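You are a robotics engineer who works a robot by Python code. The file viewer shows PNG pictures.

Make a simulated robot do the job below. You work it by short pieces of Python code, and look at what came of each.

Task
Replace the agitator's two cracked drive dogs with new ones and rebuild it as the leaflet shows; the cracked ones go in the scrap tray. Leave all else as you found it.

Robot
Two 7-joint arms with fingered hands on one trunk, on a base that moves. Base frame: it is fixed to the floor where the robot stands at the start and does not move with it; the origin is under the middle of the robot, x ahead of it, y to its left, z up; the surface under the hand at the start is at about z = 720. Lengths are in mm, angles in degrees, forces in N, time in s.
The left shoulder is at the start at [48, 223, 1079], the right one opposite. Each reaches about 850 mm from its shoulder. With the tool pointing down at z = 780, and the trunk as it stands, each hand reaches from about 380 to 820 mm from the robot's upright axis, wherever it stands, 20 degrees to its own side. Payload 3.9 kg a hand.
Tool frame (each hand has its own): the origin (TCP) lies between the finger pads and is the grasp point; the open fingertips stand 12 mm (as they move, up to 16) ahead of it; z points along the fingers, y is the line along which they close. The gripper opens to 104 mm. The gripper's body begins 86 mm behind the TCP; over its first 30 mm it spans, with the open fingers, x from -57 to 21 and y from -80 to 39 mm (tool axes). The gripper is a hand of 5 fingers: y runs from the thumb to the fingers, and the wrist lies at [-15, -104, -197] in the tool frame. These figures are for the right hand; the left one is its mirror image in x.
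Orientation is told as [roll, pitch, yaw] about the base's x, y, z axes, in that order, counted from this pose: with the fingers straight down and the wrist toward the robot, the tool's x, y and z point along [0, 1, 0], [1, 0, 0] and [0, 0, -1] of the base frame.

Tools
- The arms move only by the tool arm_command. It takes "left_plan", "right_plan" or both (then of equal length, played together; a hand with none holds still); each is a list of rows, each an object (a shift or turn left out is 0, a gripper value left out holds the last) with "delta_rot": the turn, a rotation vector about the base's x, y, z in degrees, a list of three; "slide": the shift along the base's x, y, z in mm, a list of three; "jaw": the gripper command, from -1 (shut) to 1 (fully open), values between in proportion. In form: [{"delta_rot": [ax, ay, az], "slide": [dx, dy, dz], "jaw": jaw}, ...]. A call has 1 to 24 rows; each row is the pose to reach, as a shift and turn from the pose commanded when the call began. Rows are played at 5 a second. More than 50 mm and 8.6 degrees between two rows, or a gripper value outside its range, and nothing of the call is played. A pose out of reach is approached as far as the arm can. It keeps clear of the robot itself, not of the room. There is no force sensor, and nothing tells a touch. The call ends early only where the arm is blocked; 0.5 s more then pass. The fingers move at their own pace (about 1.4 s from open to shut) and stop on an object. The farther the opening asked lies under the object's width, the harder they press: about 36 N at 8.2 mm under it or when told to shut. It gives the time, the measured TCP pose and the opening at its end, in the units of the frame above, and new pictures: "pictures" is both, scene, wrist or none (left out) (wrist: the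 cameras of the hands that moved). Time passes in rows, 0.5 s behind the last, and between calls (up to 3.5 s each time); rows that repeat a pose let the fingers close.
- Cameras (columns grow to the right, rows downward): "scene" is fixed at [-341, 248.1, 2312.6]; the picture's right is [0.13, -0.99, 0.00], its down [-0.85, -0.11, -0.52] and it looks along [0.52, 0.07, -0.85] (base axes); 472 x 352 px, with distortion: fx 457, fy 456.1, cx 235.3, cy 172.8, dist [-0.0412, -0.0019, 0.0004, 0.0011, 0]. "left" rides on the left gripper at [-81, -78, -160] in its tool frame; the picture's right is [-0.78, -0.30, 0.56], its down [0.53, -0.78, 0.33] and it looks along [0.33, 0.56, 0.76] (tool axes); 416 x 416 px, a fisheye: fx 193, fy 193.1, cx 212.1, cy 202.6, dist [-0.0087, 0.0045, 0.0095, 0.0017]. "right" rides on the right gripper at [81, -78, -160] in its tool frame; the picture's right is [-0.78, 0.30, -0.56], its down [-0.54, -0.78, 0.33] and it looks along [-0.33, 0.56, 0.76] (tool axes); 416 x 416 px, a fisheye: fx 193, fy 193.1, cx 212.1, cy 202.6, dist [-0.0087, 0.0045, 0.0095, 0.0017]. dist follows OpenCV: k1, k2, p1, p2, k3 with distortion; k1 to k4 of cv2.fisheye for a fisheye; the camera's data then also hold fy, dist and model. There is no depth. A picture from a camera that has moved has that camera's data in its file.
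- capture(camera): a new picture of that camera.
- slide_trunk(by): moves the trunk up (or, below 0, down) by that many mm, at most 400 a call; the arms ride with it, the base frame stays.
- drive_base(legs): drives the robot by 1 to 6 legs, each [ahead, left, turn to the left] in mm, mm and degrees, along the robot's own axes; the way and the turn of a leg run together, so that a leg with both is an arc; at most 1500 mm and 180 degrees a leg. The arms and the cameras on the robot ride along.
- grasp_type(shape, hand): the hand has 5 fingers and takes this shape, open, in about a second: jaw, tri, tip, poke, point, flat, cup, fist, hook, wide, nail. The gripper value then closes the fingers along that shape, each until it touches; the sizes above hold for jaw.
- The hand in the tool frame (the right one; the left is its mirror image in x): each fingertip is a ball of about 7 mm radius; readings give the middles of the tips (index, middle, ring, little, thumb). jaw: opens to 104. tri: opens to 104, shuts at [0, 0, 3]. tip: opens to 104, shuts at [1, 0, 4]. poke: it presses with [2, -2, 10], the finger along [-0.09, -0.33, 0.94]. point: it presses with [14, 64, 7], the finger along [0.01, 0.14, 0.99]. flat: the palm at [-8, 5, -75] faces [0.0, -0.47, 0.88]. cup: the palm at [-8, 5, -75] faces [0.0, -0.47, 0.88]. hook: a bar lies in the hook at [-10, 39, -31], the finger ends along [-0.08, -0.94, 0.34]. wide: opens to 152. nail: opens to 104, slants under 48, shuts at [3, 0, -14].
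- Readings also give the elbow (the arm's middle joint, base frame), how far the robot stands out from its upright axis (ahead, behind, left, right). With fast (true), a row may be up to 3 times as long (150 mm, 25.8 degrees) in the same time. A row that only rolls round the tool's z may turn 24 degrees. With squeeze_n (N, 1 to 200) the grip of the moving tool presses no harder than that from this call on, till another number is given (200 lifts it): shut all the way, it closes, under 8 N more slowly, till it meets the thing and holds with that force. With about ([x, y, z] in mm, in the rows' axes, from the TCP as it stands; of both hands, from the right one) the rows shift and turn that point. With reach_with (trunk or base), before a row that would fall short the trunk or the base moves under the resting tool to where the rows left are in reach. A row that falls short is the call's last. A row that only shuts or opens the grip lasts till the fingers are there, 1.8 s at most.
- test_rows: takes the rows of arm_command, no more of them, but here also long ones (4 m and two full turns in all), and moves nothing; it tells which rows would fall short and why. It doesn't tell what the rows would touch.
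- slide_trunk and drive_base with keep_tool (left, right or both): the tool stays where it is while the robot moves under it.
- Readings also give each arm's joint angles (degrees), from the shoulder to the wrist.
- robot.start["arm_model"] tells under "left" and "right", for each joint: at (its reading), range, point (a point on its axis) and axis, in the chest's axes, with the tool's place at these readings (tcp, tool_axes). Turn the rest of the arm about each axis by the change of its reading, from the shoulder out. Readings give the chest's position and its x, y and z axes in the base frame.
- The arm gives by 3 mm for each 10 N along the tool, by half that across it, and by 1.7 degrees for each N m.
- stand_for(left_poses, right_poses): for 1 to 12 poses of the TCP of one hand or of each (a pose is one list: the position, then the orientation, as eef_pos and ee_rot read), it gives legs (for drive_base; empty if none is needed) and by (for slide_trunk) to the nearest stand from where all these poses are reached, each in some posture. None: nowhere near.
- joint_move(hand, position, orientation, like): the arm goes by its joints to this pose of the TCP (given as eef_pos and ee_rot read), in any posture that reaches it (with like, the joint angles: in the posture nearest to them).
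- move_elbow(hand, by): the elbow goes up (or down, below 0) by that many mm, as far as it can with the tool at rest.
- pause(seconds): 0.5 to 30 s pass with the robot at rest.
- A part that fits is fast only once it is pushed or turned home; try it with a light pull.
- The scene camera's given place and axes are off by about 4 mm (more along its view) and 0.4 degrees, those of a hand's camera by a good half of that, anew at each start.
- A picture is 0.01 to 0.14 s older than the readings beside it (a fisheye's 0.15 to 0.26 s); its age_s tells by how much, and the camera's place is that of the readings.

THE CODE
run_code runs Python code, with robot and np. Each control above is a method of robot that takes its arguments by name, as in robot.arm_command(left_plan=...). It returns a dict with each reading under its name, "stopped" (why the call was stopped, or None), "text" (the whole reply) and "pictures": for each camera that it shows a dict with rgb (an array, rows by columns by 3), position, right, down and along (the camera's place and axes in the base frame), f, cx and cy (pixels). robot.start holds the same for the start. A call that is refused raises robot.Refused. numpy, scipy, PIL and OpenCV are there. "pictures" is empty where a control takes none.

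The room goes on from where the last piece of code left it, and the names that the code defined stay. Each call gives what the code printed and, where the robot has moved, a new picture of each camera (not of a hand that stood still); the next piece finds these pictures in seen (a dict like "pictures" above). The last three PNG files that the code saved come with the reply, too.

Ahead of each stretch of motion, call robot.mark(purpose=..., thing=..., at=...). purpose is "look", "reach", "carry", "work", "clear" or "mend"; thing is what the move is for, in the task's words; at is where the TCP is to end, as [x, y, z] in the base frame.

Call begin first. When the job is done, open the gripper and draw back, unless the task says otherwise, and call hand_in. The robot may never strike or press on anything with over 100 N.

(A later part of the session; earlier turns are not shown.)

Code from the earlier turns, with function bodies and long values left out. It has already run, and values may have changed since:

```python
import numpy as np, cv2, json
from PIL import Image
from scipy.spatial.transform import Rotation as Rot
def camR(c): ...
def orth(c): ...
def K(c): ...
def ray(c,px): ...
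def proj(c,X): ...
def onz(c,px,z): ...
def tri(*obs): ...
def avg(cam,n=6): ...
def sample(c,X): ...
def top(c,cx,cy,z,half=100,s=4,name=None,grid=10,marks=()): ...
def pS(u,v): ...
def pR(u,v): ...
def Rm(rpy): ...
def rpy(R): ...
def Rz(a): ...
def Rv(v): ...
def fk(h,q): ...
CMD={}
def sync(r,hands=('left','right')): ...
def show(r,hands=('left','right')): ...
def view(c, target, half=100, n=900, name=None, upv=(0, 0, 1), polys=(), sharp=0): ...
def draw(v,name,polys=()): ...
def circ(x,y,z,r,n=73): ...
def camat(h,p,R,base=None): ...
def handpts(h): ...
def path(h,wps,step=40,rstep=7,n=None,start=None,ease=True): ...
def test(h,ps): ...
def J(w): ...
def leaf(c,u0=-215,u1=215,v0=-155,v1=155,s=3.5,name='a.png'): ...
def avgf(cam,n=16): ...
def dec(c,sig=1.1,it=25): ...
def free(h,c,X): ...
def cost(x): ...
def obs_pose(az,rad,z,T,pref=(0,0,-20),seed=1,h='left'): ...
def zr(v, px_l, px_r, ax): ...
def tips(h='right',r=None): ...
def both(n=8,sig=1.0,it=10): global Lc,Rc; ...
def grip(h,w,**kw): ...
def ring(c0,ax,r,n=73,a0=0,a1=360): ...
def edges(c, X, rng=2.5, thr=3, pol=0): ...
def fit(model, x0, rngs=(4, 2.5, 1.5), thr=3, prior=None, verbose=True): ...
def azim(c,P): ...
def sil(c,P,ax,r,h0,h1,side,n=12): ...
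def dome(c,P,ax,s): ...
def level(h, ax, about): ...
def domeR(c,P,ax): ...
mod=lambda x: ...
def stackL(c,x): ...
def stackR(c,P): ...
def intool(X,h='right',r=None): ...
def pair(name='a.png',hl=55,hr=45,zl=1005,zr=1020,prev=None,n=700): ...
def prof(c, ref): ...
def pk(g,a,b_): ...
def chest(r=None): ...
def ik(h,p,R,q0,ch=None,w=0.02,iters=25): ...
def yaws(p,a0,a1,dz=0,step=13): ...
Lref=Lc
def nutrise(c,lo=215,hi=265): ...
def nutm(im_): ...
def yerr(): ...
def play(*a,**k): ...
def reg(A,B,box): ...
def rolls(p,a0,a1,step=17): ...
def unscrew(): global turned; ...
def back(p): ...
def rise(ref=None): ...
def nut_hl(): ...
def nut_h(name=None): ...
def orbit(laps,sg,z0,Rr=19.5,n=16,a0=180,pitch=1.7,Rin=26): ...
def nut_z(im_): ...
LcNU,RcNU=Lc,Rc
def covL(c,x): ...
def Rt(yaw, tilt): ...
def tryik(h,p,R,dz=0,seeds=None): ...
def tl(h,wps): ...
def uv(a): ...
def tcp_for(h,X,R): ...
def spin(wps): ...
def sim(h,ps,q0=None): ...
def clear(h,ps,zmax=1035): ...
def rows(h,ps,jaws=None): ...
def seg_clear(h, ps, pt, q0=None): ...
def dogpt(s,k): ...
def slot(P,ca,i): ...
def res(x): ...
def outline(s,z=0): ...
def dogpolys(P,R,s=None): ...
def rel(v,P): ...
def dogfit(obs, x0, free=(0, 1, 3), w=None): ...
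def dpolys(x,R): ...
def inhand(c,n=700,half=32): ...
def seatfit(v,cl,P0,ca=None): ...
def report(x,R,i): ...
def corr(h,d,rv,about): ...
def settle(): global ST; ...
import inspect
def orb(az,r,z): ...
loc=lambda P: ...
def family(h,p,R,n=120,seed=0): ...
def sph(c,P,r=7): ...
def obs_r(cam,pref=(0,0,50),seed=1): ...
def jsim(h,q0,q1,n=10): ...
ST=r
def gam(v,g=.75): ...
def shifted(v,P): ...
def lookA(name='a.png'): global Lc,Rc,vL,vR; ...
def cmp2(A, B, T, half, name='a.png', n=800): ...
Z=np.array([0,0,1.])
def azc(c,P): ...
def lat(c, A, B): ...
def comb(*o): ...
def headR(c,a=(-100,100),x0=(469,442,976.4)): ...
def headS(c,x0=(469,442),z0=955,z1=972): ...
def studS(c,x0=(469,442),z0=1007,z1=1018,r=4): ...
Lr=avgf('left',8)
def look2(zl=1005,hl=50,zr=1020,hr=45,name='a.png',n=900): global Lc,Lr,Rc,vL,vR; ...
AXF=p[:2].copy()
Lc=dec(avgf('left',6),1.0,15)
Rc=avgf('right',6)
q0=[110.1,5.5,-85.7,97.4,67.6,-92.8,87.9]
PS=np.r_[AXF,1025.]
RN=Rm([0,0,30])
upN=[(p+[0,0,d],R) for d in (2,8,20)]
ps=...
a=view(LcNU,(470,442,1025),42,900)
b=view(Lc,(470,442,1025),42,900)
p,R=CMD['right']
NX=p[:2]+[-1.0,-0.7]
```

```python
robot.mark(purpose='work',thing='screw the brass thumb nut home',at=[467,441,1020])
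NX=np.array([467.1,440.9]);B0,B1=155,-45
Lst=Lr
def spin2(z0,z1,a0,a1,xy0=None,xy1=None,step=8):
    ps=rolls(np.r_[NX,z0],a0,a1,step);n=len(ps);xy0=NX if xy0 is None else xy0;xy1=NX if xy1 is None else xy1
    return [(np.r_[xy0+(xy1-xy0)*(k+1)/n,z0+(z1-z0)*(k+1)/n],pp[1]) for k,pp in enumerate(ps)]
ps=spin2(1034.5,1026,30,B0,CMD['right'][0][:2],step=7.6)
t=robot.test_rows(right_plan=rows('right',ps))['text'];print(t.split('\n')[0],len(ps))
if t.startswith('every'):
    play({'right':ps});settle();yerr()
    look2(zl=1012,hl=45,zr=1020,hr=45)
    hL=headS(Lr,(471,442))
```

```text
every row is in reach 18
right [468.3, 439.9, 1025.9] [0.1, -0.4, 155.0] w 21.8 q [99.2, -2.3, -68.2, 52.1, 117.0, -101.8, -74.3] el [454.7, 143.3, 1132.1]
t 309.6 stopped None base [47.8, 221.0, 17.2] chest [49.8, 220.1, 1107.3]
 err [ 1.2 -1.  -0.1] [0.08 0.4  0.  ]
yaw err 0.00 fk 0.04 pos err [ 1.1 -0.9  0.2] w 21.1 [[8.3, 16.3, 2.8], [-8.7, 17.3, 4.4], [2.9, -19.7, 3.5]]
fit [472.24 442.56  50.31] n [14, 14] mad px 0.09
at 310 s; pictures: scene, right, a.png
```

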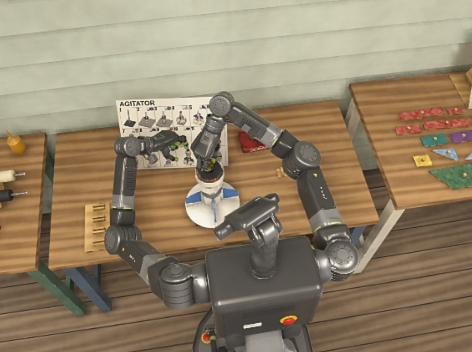

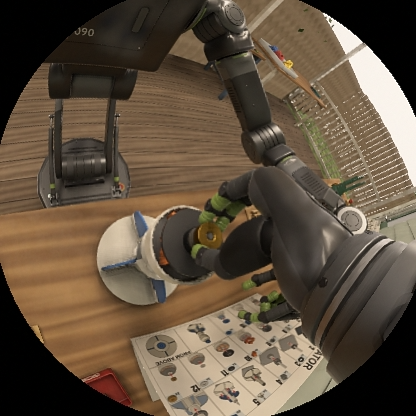

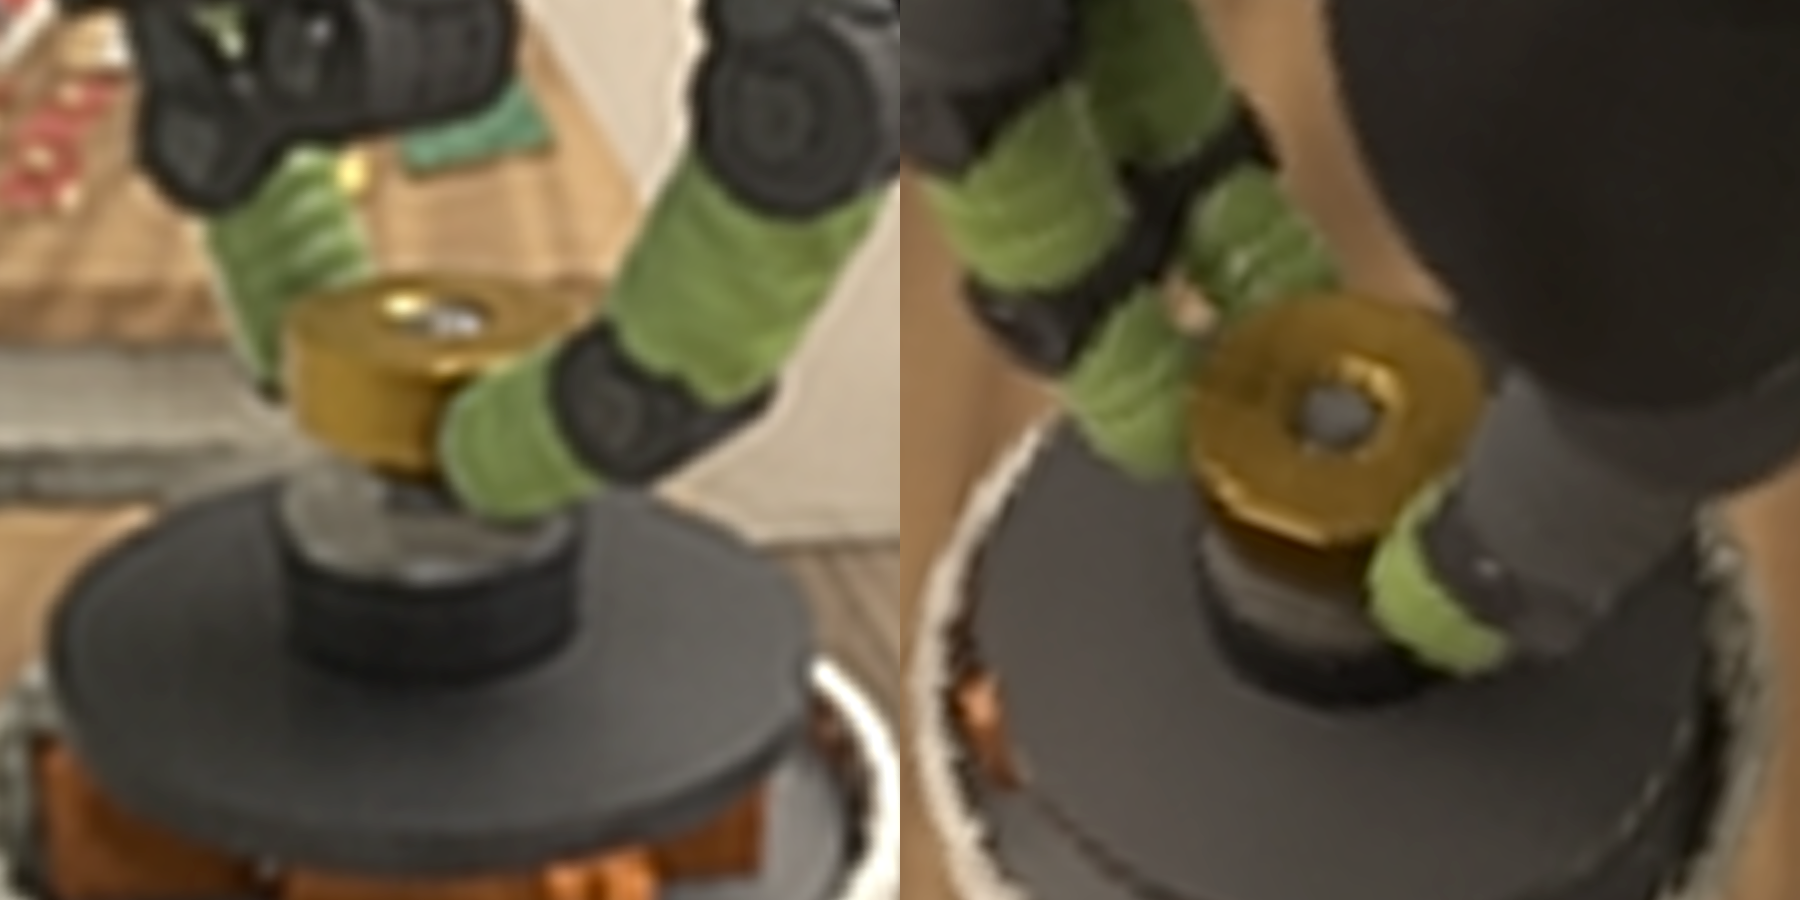

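```python
z=1023.0;turned=0
play({'right':[(np.r_[NX,1024.5],Rm([0,0,B0])),(np.r_[NX,z],Rm([0,0,B0]))]+rolls(np.r_[NX,z],B0,B1,15)});turned+=200
settle();yerr()
look2(zl=1012,hl=45,zr=1020,hr=45)
hL=headS(Lr,(471,442));LS=[Lr]
```

```text
right [468.1, 441.5, 1024.4] [0.4, -0.2, -45.1] w 21.9 q [121.3, -14.5, -97.8, 66.3, 92.5, -115.3, 135.7] el [396.8, 197.9, 1226.1]
t 314.1 stopped None base [47.8, 221.1, 17.2] chest [51.1, 223.4, 1102.1]
 err [1.  0.6 1.4] [ 0.14 -0.42 -0.1 ]
yaw err -0.40 fk -0.38 pos err [0.8 0.5 1.5] w 21.9 [[8.3, 16.3, 2.8], [-9.1, 17.6, 4.3], [1.0, -18.9, 1.9]]
fit [472.17 442.38  50.39] n [14, 14] mad px 0.11
at 315 s; pictures: scene, right, a.png
```

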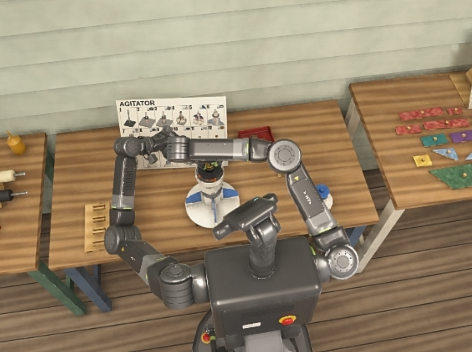

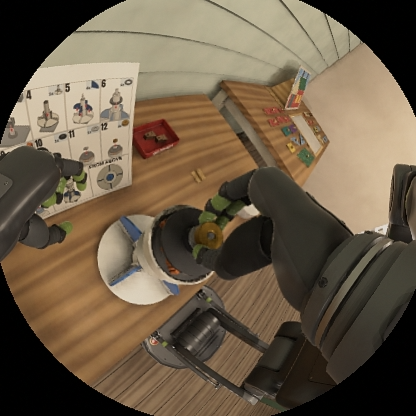

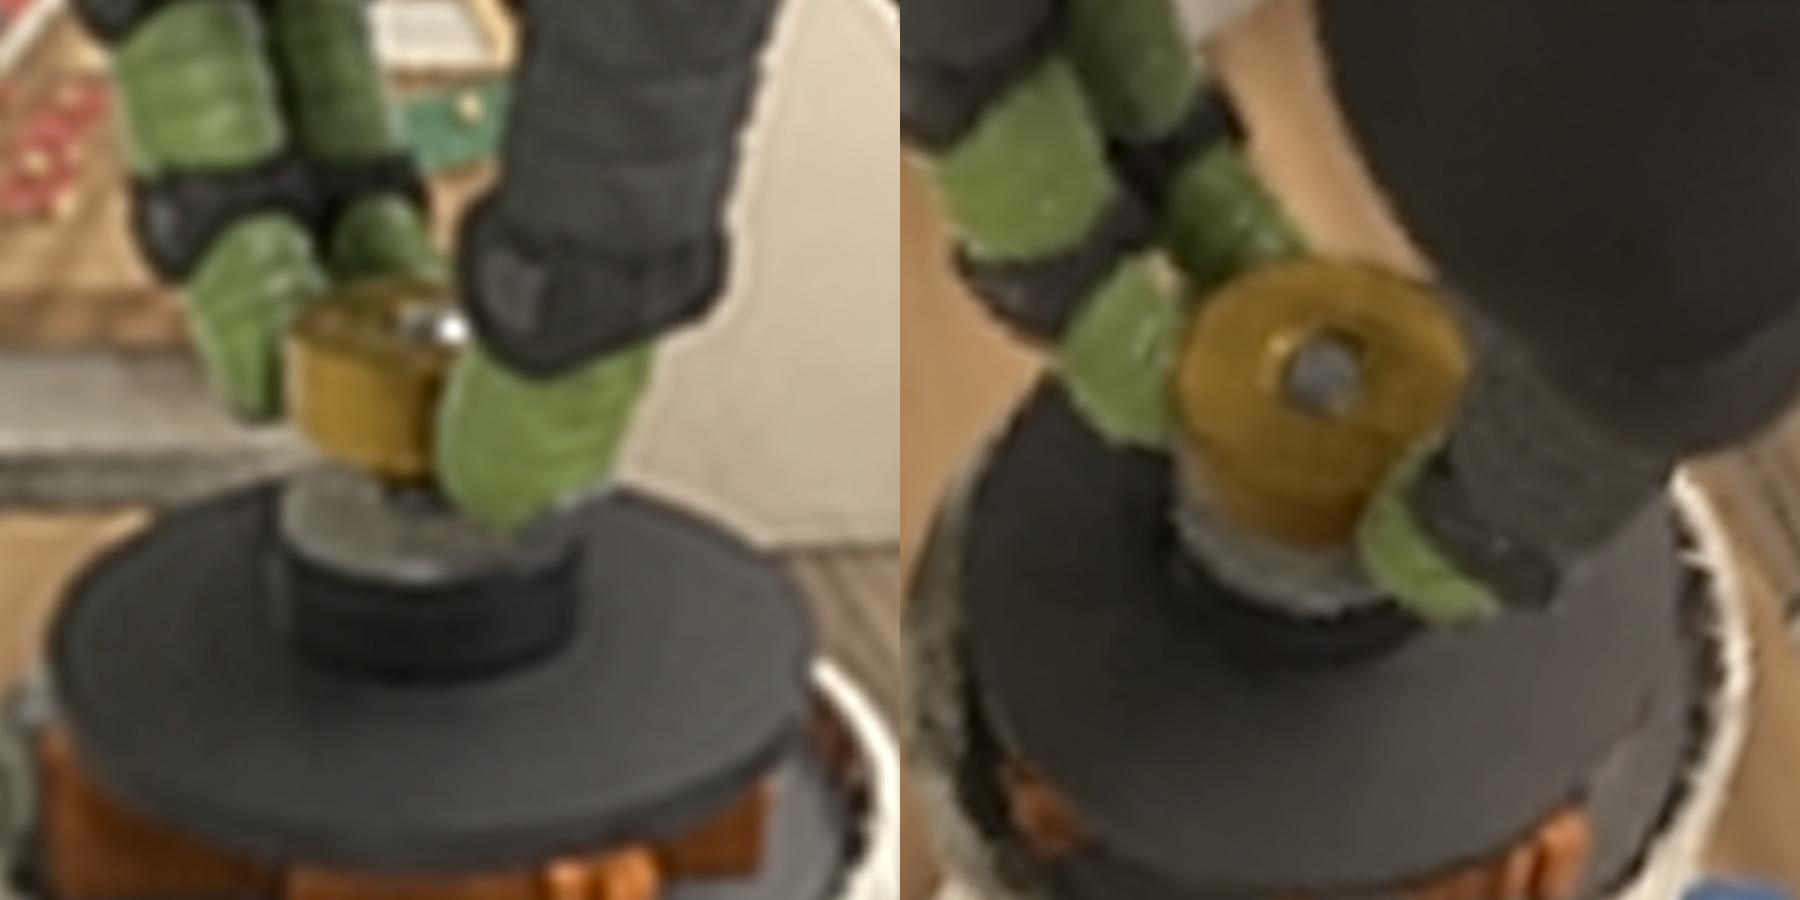

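```python
B1=-41
def nuth(c,z0=1025,show=None):
    az=azc(c,(471,442))
    cv_=fit(lambda x:[(c,ring(x[:3],Z,39.2,60,az-85,az+85)),(c,ring(x[:3]+[0,0,4.7],Z,39.2,14,az+92,az+130)),(c,ring(x[:3]+[0,0,4.7],Z,39.2,14,az-130,az-92))],[471.5,442.5,988],rngs=(3,2,1.5),prior=[.05,.05,.01],verbose=False)
    return cv_
def strip(c):
    cv_=nuth(c);v=view(dec(c,1.0,15),cv_+[0,0,25],24,480);return v['rgb'],cv_
def screw(z,sq=25,a1=None,step=15):
    global turned
    a1=B1 if a1 is None else a1
    p=CMD['right'][0].copy();R=CMD['right'][1]
    a=rpy(R)[2]
    play({'right':[(np.r_[NX,z],R)]*2},{'right':J(38)},quiet=True)
    play({'right':rolls(np.r_[NX,z],a,B0,20)},quiet=True)
    grip('right',18,squeeze_n=sq,quiet=True)
    play({'right':rolls(np.r_[NX,z],B0,a1,step)},quiet=True);turned+=B0-a1
    print('turned',turned,end=' ');yerr()
    LS.append(avgf('left',8))
screw(1024.3);screw(1023.7)
ims=[strip(c) for c in LS]+[strip(Lref)]
print([i[1] for i in ims]);Image.fromarray(np.hstack([i[0] for i in ims])).save('a.png')
```

```text
turned 396 yaw err 0.10 fk 0.10 pos err [ 0.5 -1.2 -0.5] w 22.4 [[8.9, 18.0, 3.8], [-8.9, 17.0, 3.0], [0.7, -17.7, 1.9]]
turned 592 yaw err -0.50 fk -0.47 pos err [1.6 1.  0.7] w 21.4 [[9.1, 17.9, 3.9], [-7.6, 17.9, 4.6], [1.8, -17.9, 2.5]]
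[array([471.39, 443.33, 989.58]), array([471.4 , 443.27, 989.76]), array([471.29, 443.58, 989.76]), array([471.92, 444.89, 989.62])]
at 333 s; pictures: scene, right, a.png
```

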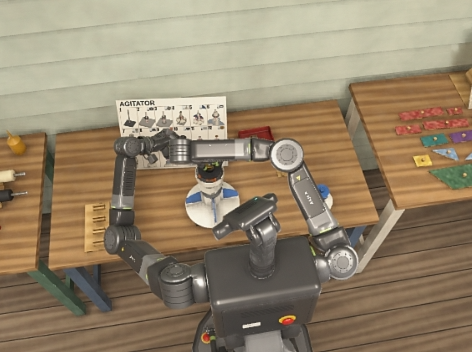

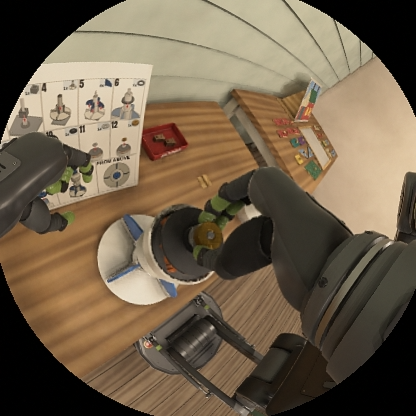

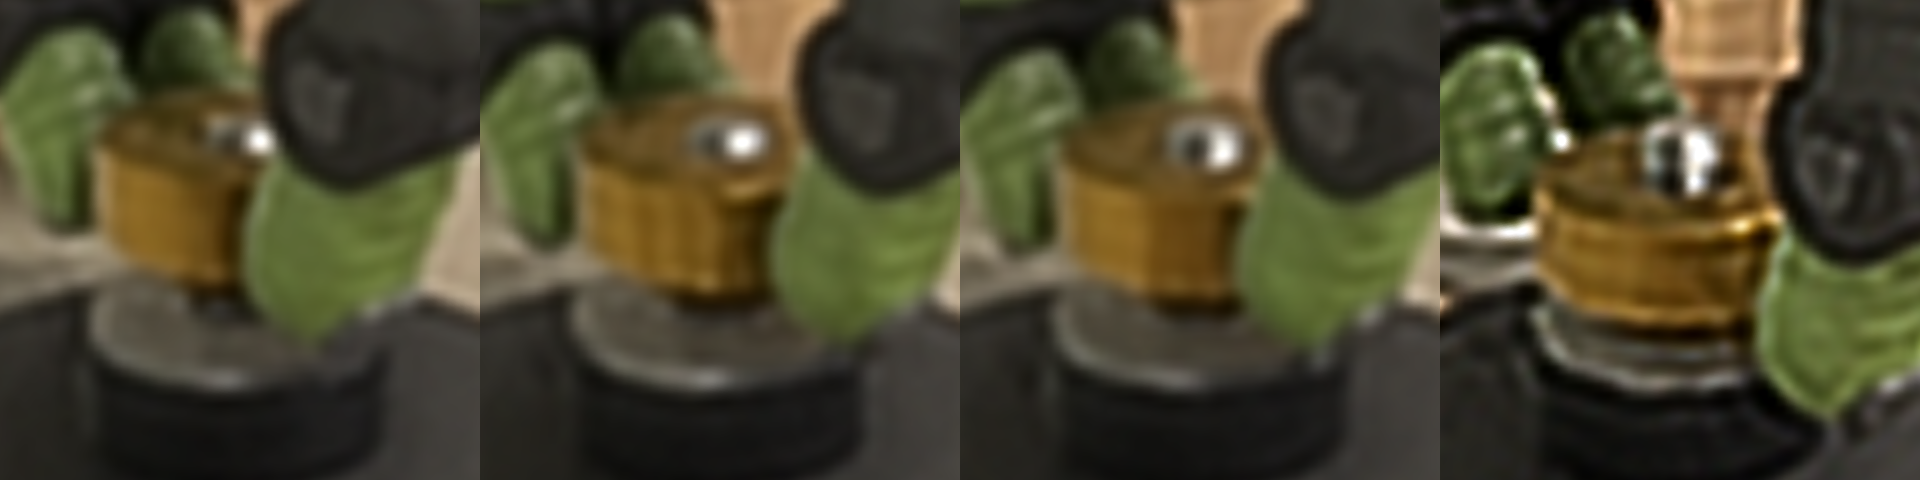

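```python
def finrot(c,ref):
    # turn of the agitator's foot, from the fin that points at the left camera
    out=[]
    for k in (ref,c):
        out.append(view(dec(k,1.0,10),(465,520,760),60,480)['rgb'])
    return out
for z in (1023.0,1022.3,1021.6): screw(z)
ims=[strip(c) for c in LS[-3:]]+[strip(Lref)]
f0,f1=finrot(LS[-1],LS[0])
print([i[1] for i in ims]);Image.fromarray(np.vstack([np.hstack([i[0] for i in ims]),np.hstack([f0,f1]+[view(dec(k,1,10),(470,442,985),55,480)['rgb'] for k in (LS[0],LS[-1])])])).save('a.png')
```

```text
turned 788 yaw err -0.40 fk -0.52 pos err [ 2.1  1.  -0.5] w 21.5 [[8.8, 16.0, 4.4], [-7.7, 16.6, 4.3], [0.4, -18.4, 2.1]]
turned 984 yaw err 0.10 fk 0.18 pos err [ 0.7 -0.2  0.3] w 22.5 [[7.9, 17.1, 3.6], [-8.7, 17.2, 3.0], [0.3, -18.2, 1.7]]
turned 1180 yaw err -0.30 fk -0.29 pos err [2.1 0.4 0.4] w 20.5 [[9.3, 17.5, 4.2], [-9.1, 18.1, 4.1], [-0.5, -19.1, 2.7]]
[array([471.35, 443.5 , 989.69]), array([471.7 , 443.19, 989.89]), array([471.42, 443.75, 989.98]), array([471.92, 444.89, 989.62])]
at 361 s; pictures: scene, a.png
```

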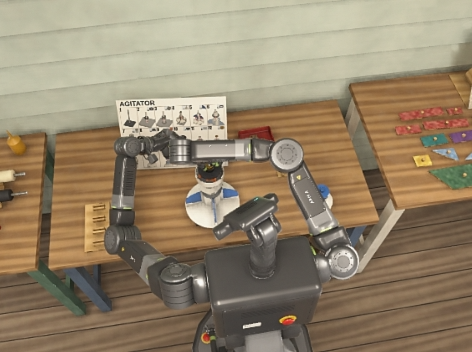

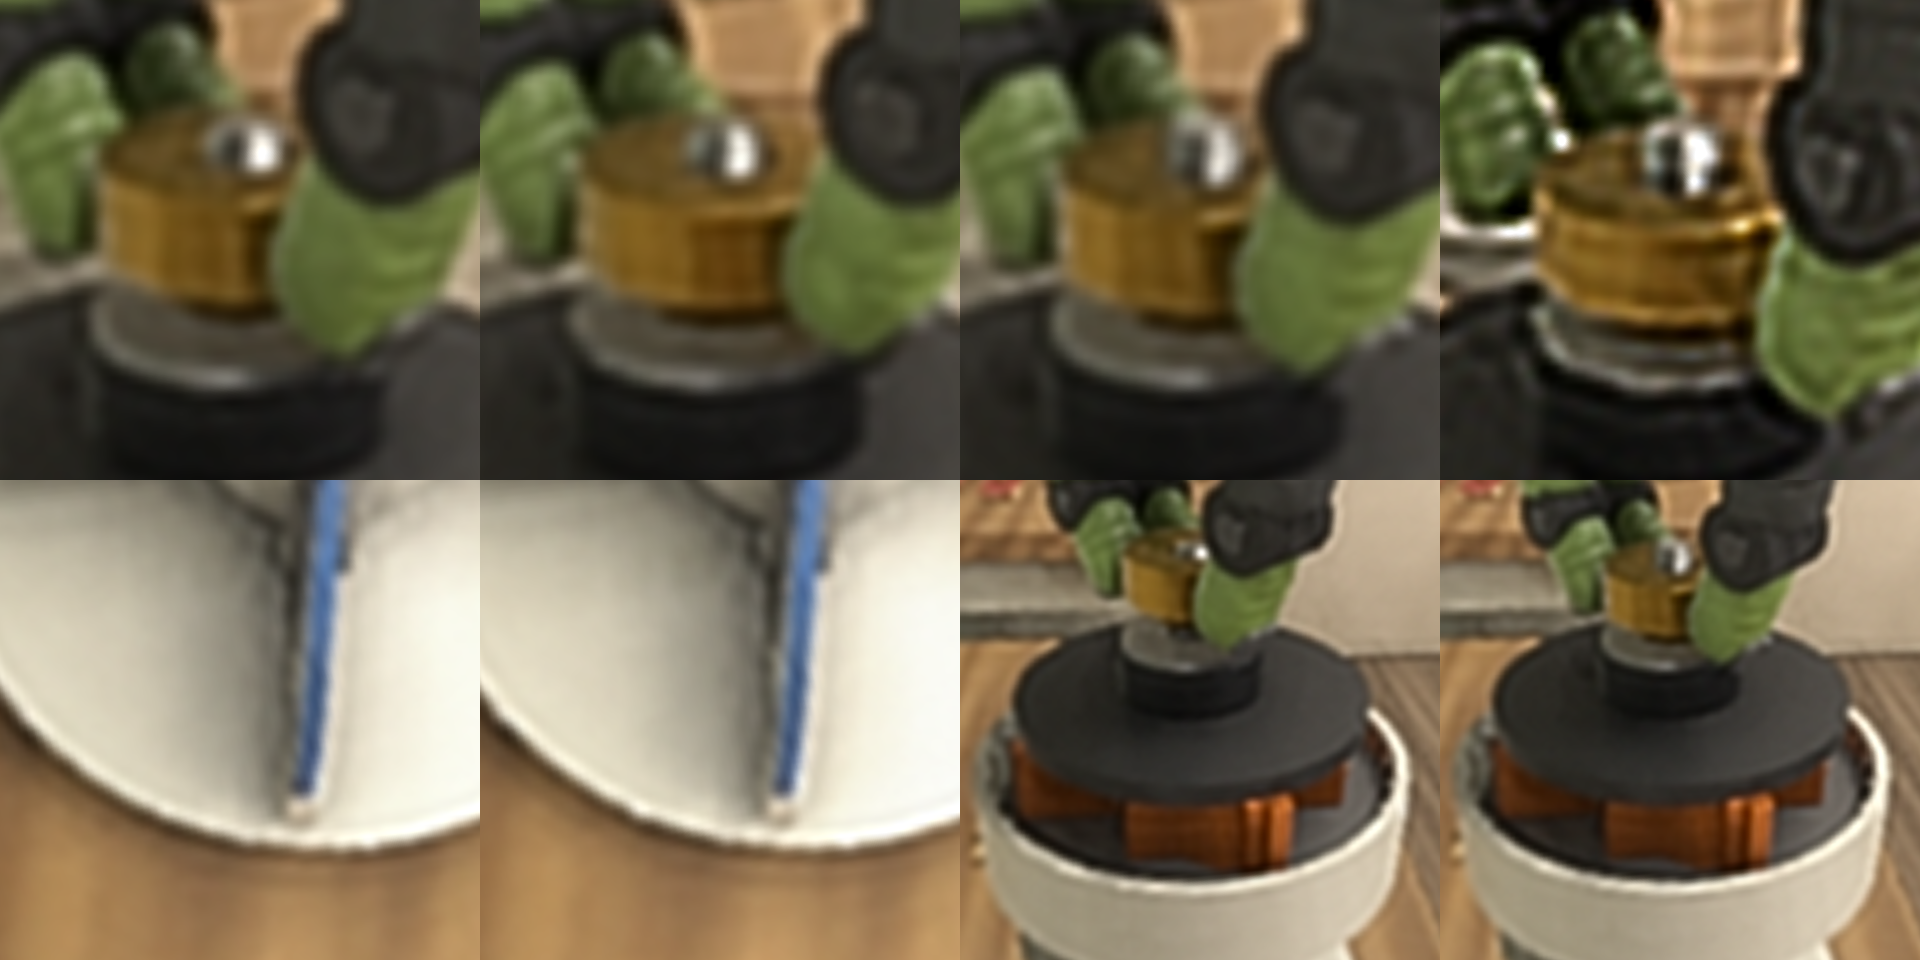

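```python
screw(1021.0)
def report_nut():
    ims=[strip(c) for c in LS[-3:]]+[strip(Lref)]
    f0,f1=finrot(LS[-1],LS[0])
    Image.fromarray(np.vstack([np.hstack([i[0] for i in ims]),np.hstack([f0,f1]+[view(dec(k,1,10),(470,442,985),55,480)['rgb'] for k in (LS[0],LS[-1])])])).save('a.png')
report_nut()
```

```text
turned 1376 yaw err -0.30 fk -0.29 pos err [3.5 0.6 0.3] w 21.4 [[9.1, 16.5, 4.6], [-9.4, 16.8, 2.7], [1.2, -20.1, 3.3]]
at 370 s; pictures: scene, a.png
```

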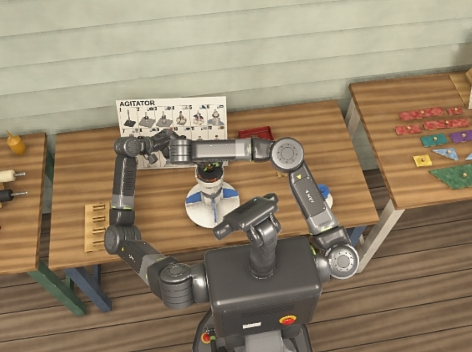

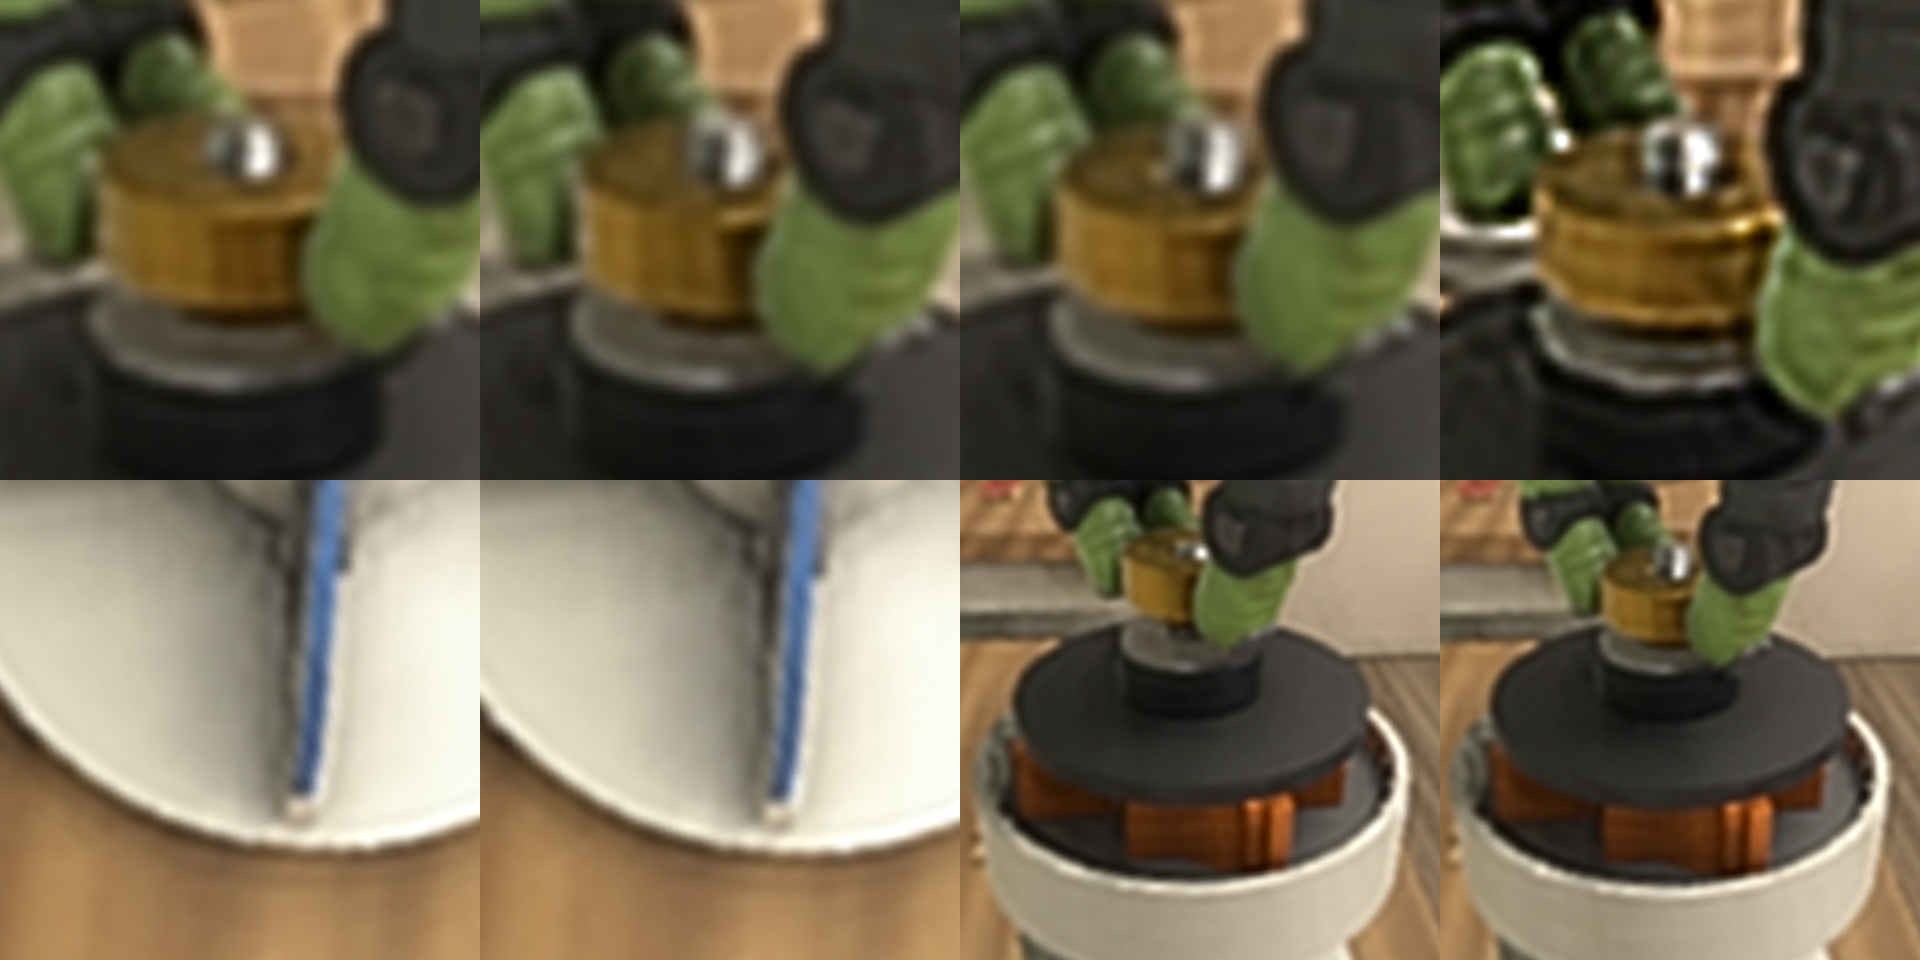

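```python
def finx(c):
    v=view(dict(LS[0],rgb=c['rgb']),(465,520,760),60,480)['rgb'].astype(float);b=np.clip(v[230:310,:,2]-v[230:310,:,0],0,None).mean(0)
    w=np.clip(b-.3*b.max(),0,None);fx=(w*np.arange(480)).sum()/w.sum()
    b=np.clip(v[0:60,:,2]-v[0:60,:,0],0,None).mean(0);w=np.clip(b-.3*b.max(),0,None);return np.round([fx/4,(w*np.arange(480)).sum()/w.sum()/4],2)
print([finx(c) for c in LS])
z=1020.6;p,R=CMD['right']
play({'right':[(np.r_[NX,z],R)]*2},{'right':J(38)},quiet=True)
play({'right':rolls(np.r_[NX,z],B1,B0,20)},quiet=True)
grip('right',18,squeeze_n=25,quiet=True)
a=B0;F0=finx(avgf('left',3));yerr();print(F0)
LT=[]
def feel(steps):
    global a,turned
    for d in steps:
        n=max(2,int(np.ceil(d/10)))
        play({'right':[(np.r_[NX,z],Rm([0,0,a-d*(k+1)/n])) for k in range(n)]},quiet=True);a-=d;turned+=d
        c=avgf('left',3);F=finx(c)-F0;LT.append((a,c,avgf('right',2)));print(turned,a,'fin',F.round(2),end=' ');yerr()
        e=Rot.from_matrix(Rm(ST['right_ee_rot'])@CMD['right'][1].T).as_rotvec(degrees=True)[2]
        if abs(F[0])>1.3 or e>0.9 or abs(ST['right_fingertips'][4][0])>5 or ST['stopped']: print('stop');break
feel([36,18,18,18,18,18])
look2(zl=1012,hl=45,zr=1020,hr=45)
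```

```text
[array([77.51, 82.23]), array([77.26, 81.95]), array([77.69, 82.56]), array([77.66, 82.32]), array([77.05, 81.83]), array([77.49, 82.22]), array([77.49, 82.19])]
yaw err -0.00 fk 0.02 pos err [ 2.1  0.7 -0.5] w 22.6 [[8.2, 16.7, 2.7], [-9.3, 16.3, 2.3], [0.1, -19.2, 2.5]]
[77.47 82.26]
1412 119 fin [-0.06 -0.15] yaw err -0.00 fk 0.03 pos err [ 0.4 -1.6 -0.9] w 21.9 [[9.3, 16.5, 3.3], [-10.2, 15.7, 3.0], [-1.9, -18.9, 1.7]]
1430 101 fin [-0.46 -0.48] yaw err 0.20 fk 0.20 pos err [ 0.8 -1.8 -1. ] w 21.8 [[7.7, 16.3, 3.6], [-8.7, 14.9, 3.4], [-1.5, -16.9, 1.9]]
1448 83 fin [-0.55 -0.69] yaw err -0.00 fk -0.02 pos err [ 0.8 -1.6 -0.6] w 19.6 [[8.1, 15.5, 3.8], [-8.7, 14.9, 3.4], [-1.2, -18.7, 3.5]]
1466 65 fin [-0.71 -0.74] yaw err 0.40 fk 0.38 pos err [ 0.7 -2.1 -0.8] w 21.0 [[8.2, 15.7, 3.2], [-8.7, 14.9, 3.4], [-1.1, -18.1, 1.6]]
1484 47 fin [-1.53 -1.27] yaw err 0.20 fk 0.22 pos err [-0.4  0.4 -0.3] w 19.6 [[7.4, 15.1, 2.9], [-9.1, 16.0, 3.8], [2.8, -17.5, 3.3]]
stop
at 381 s; pictures: scene, right, a.png
```

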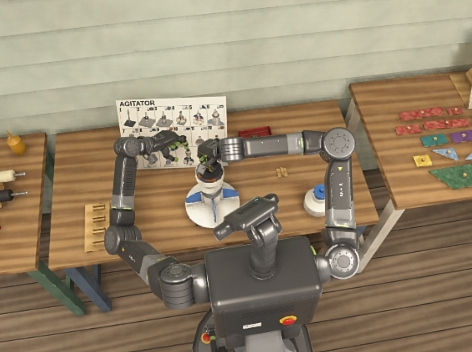

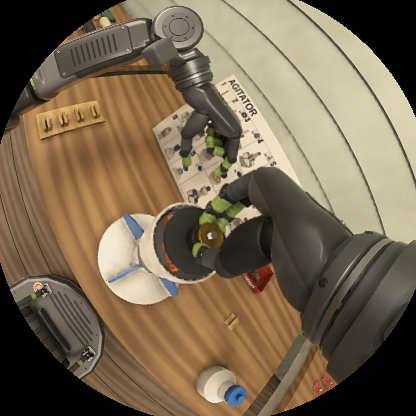

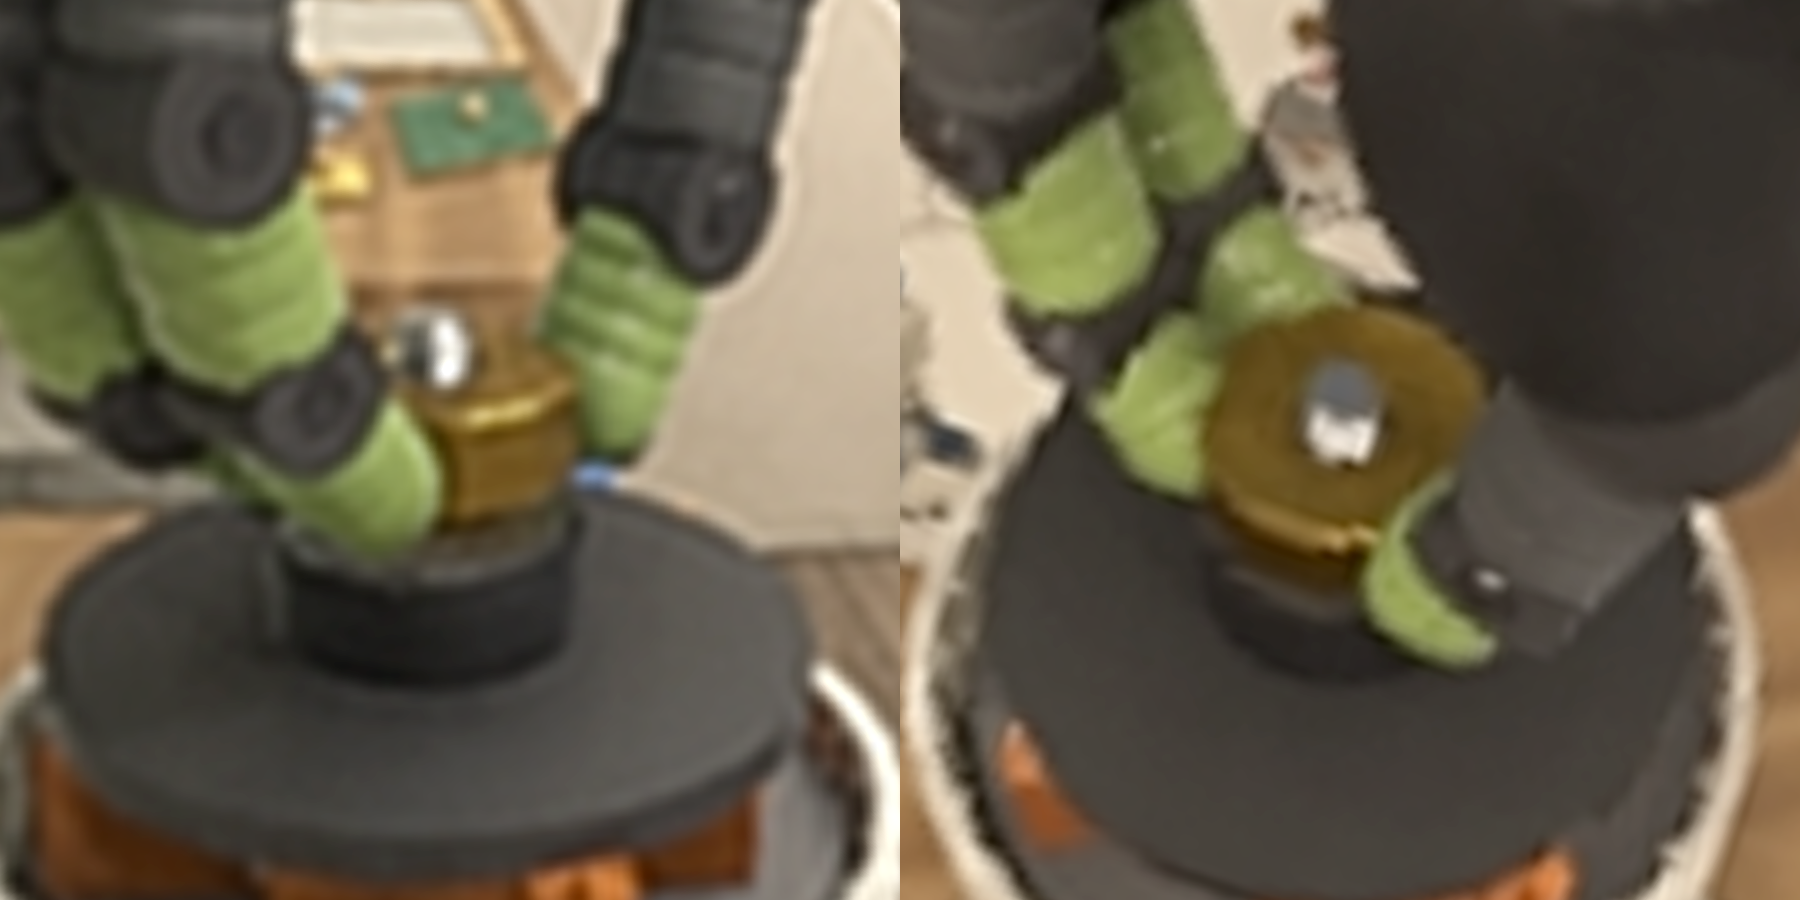

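```python
r1=[view(dict(LT[-1][2],rgb=t[2]['rgb']),(469,442,1018),26,380)['rgb'] for t in LT[1:]]+[view(dict(LT[-1][2],rgb=Rc['rgb']),(469,442,1018),26,380)['rgb']]
r2=[view(dict(LS[0],rgb=dec(t[1],1,10)['rgb']),(470,442,985),55,380)['rgb'] for t in LT[1:]]+[view(dict(LS[0],rgb=Lc['rgb']),(470,442,985),55,380)['rgb']]
r3=[view(dict(LS[0],rgb=dec(t[1],1,10)['rgb']),(465,490,760),125,380)['rgb'] for t in LT[1:]]+[view(dict(LS[0],rgb=Lc['rgb']),(465,490,760),125,380)['rgb']]
Image.fromarray(np.vstack([np.hstack(r) for r in (r1,r2,r3)])).save('a.png')
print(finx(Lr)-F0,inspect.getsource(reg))
```

```text
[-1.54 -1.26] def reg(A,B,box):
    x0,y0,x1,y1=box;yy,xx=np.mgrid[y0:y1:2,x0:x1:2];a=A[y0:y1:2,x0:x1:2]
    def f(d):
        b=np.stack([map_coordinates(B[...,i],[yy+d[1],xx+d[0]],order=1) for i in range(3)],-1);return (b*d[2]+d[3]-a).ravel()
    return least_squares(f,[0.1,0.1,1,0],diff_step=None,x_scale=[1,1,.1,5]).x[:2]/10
at 381 s; pictures: a.png
```

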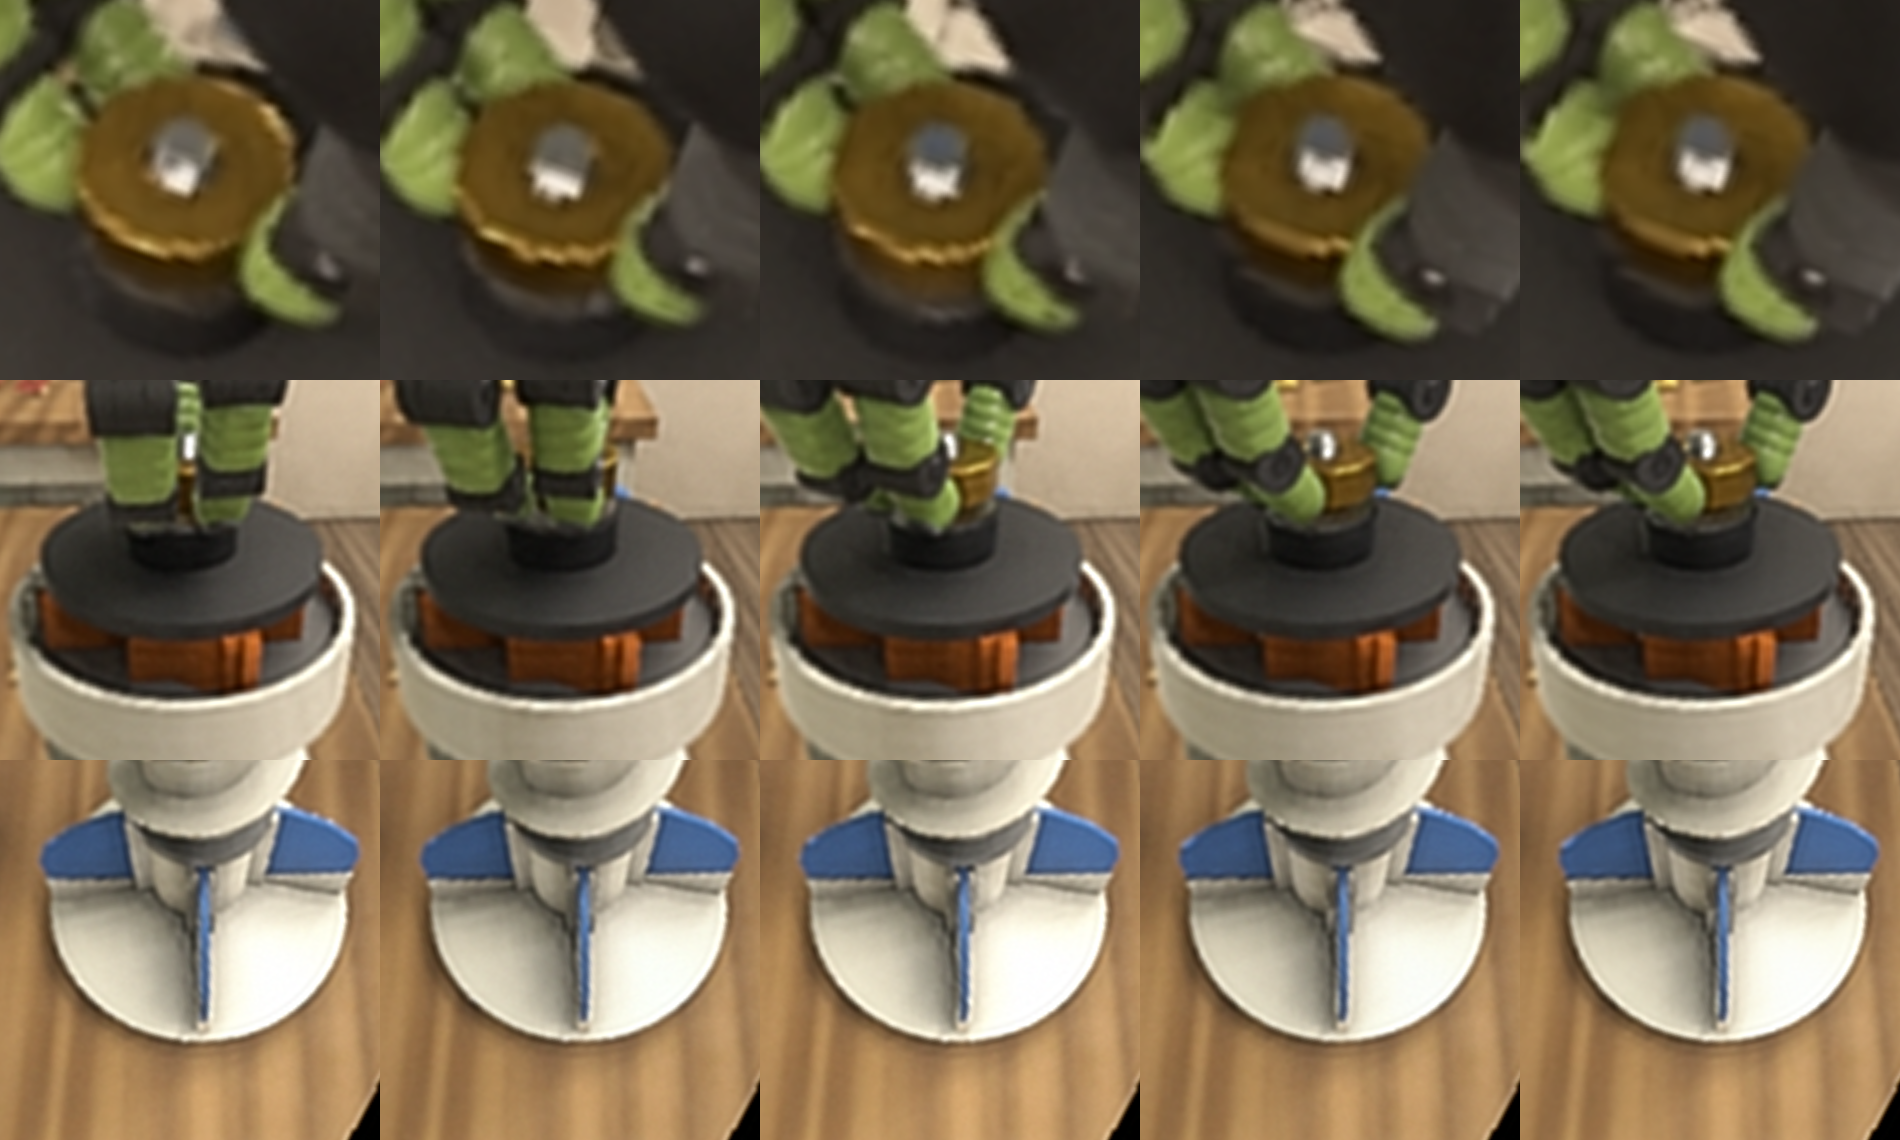

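```python
feel([12]);settle()
look2(zl=1012,hl=45,zr=1020,hr=45,name='b.png')
def steps_img(k0):
    r1=[gam(view(dict(LT[4][2],rgb=t[2]['rgb']),(469,442,1018),26,500))['rgb'] for t in LT[k0:-1]]+[gam(view(dict(LT[4][2],rgb=Rc['rgb']),(469,442,1018),26,500))['rgb']]
    r2=[view(dict(LS[0],rgb=dec(t[1],1,10)['rgb']),(470,442,995),55,500)['rgb'] for t in LT[k0:-1]]+[view(dict(LS[0],rgb=Lc['rgb']),(470,442,995),55,500)['rgb']]
    Image.fromarray(np.vstack([np.hstack(r) for r in (r1,r2)])).save('a.png')
steps_img(3);print(finx(Lr)-F0);yerr()
```

```text
1496 35 fin [-1.06 -0.84] yaw err 0.00 fk 0.01 pos err [0.7 0.5 0.2] w 19.7 [[7.4, 15.1, 2.9], [-7.9, 17.8, 3.5], [0.0, -16.7, 3.3]]
[-1.   -0.66]
yaw err 0.10 fk 0.08 pos err [0.8 0.  0.2] w 18.8 [[7.5, 15.2, 4.0], [-7.9, 17.8, 3.5], [0.8, -16.5, 3.2]]
at 382 s; pictures: scene, right, b.png, a.png
```

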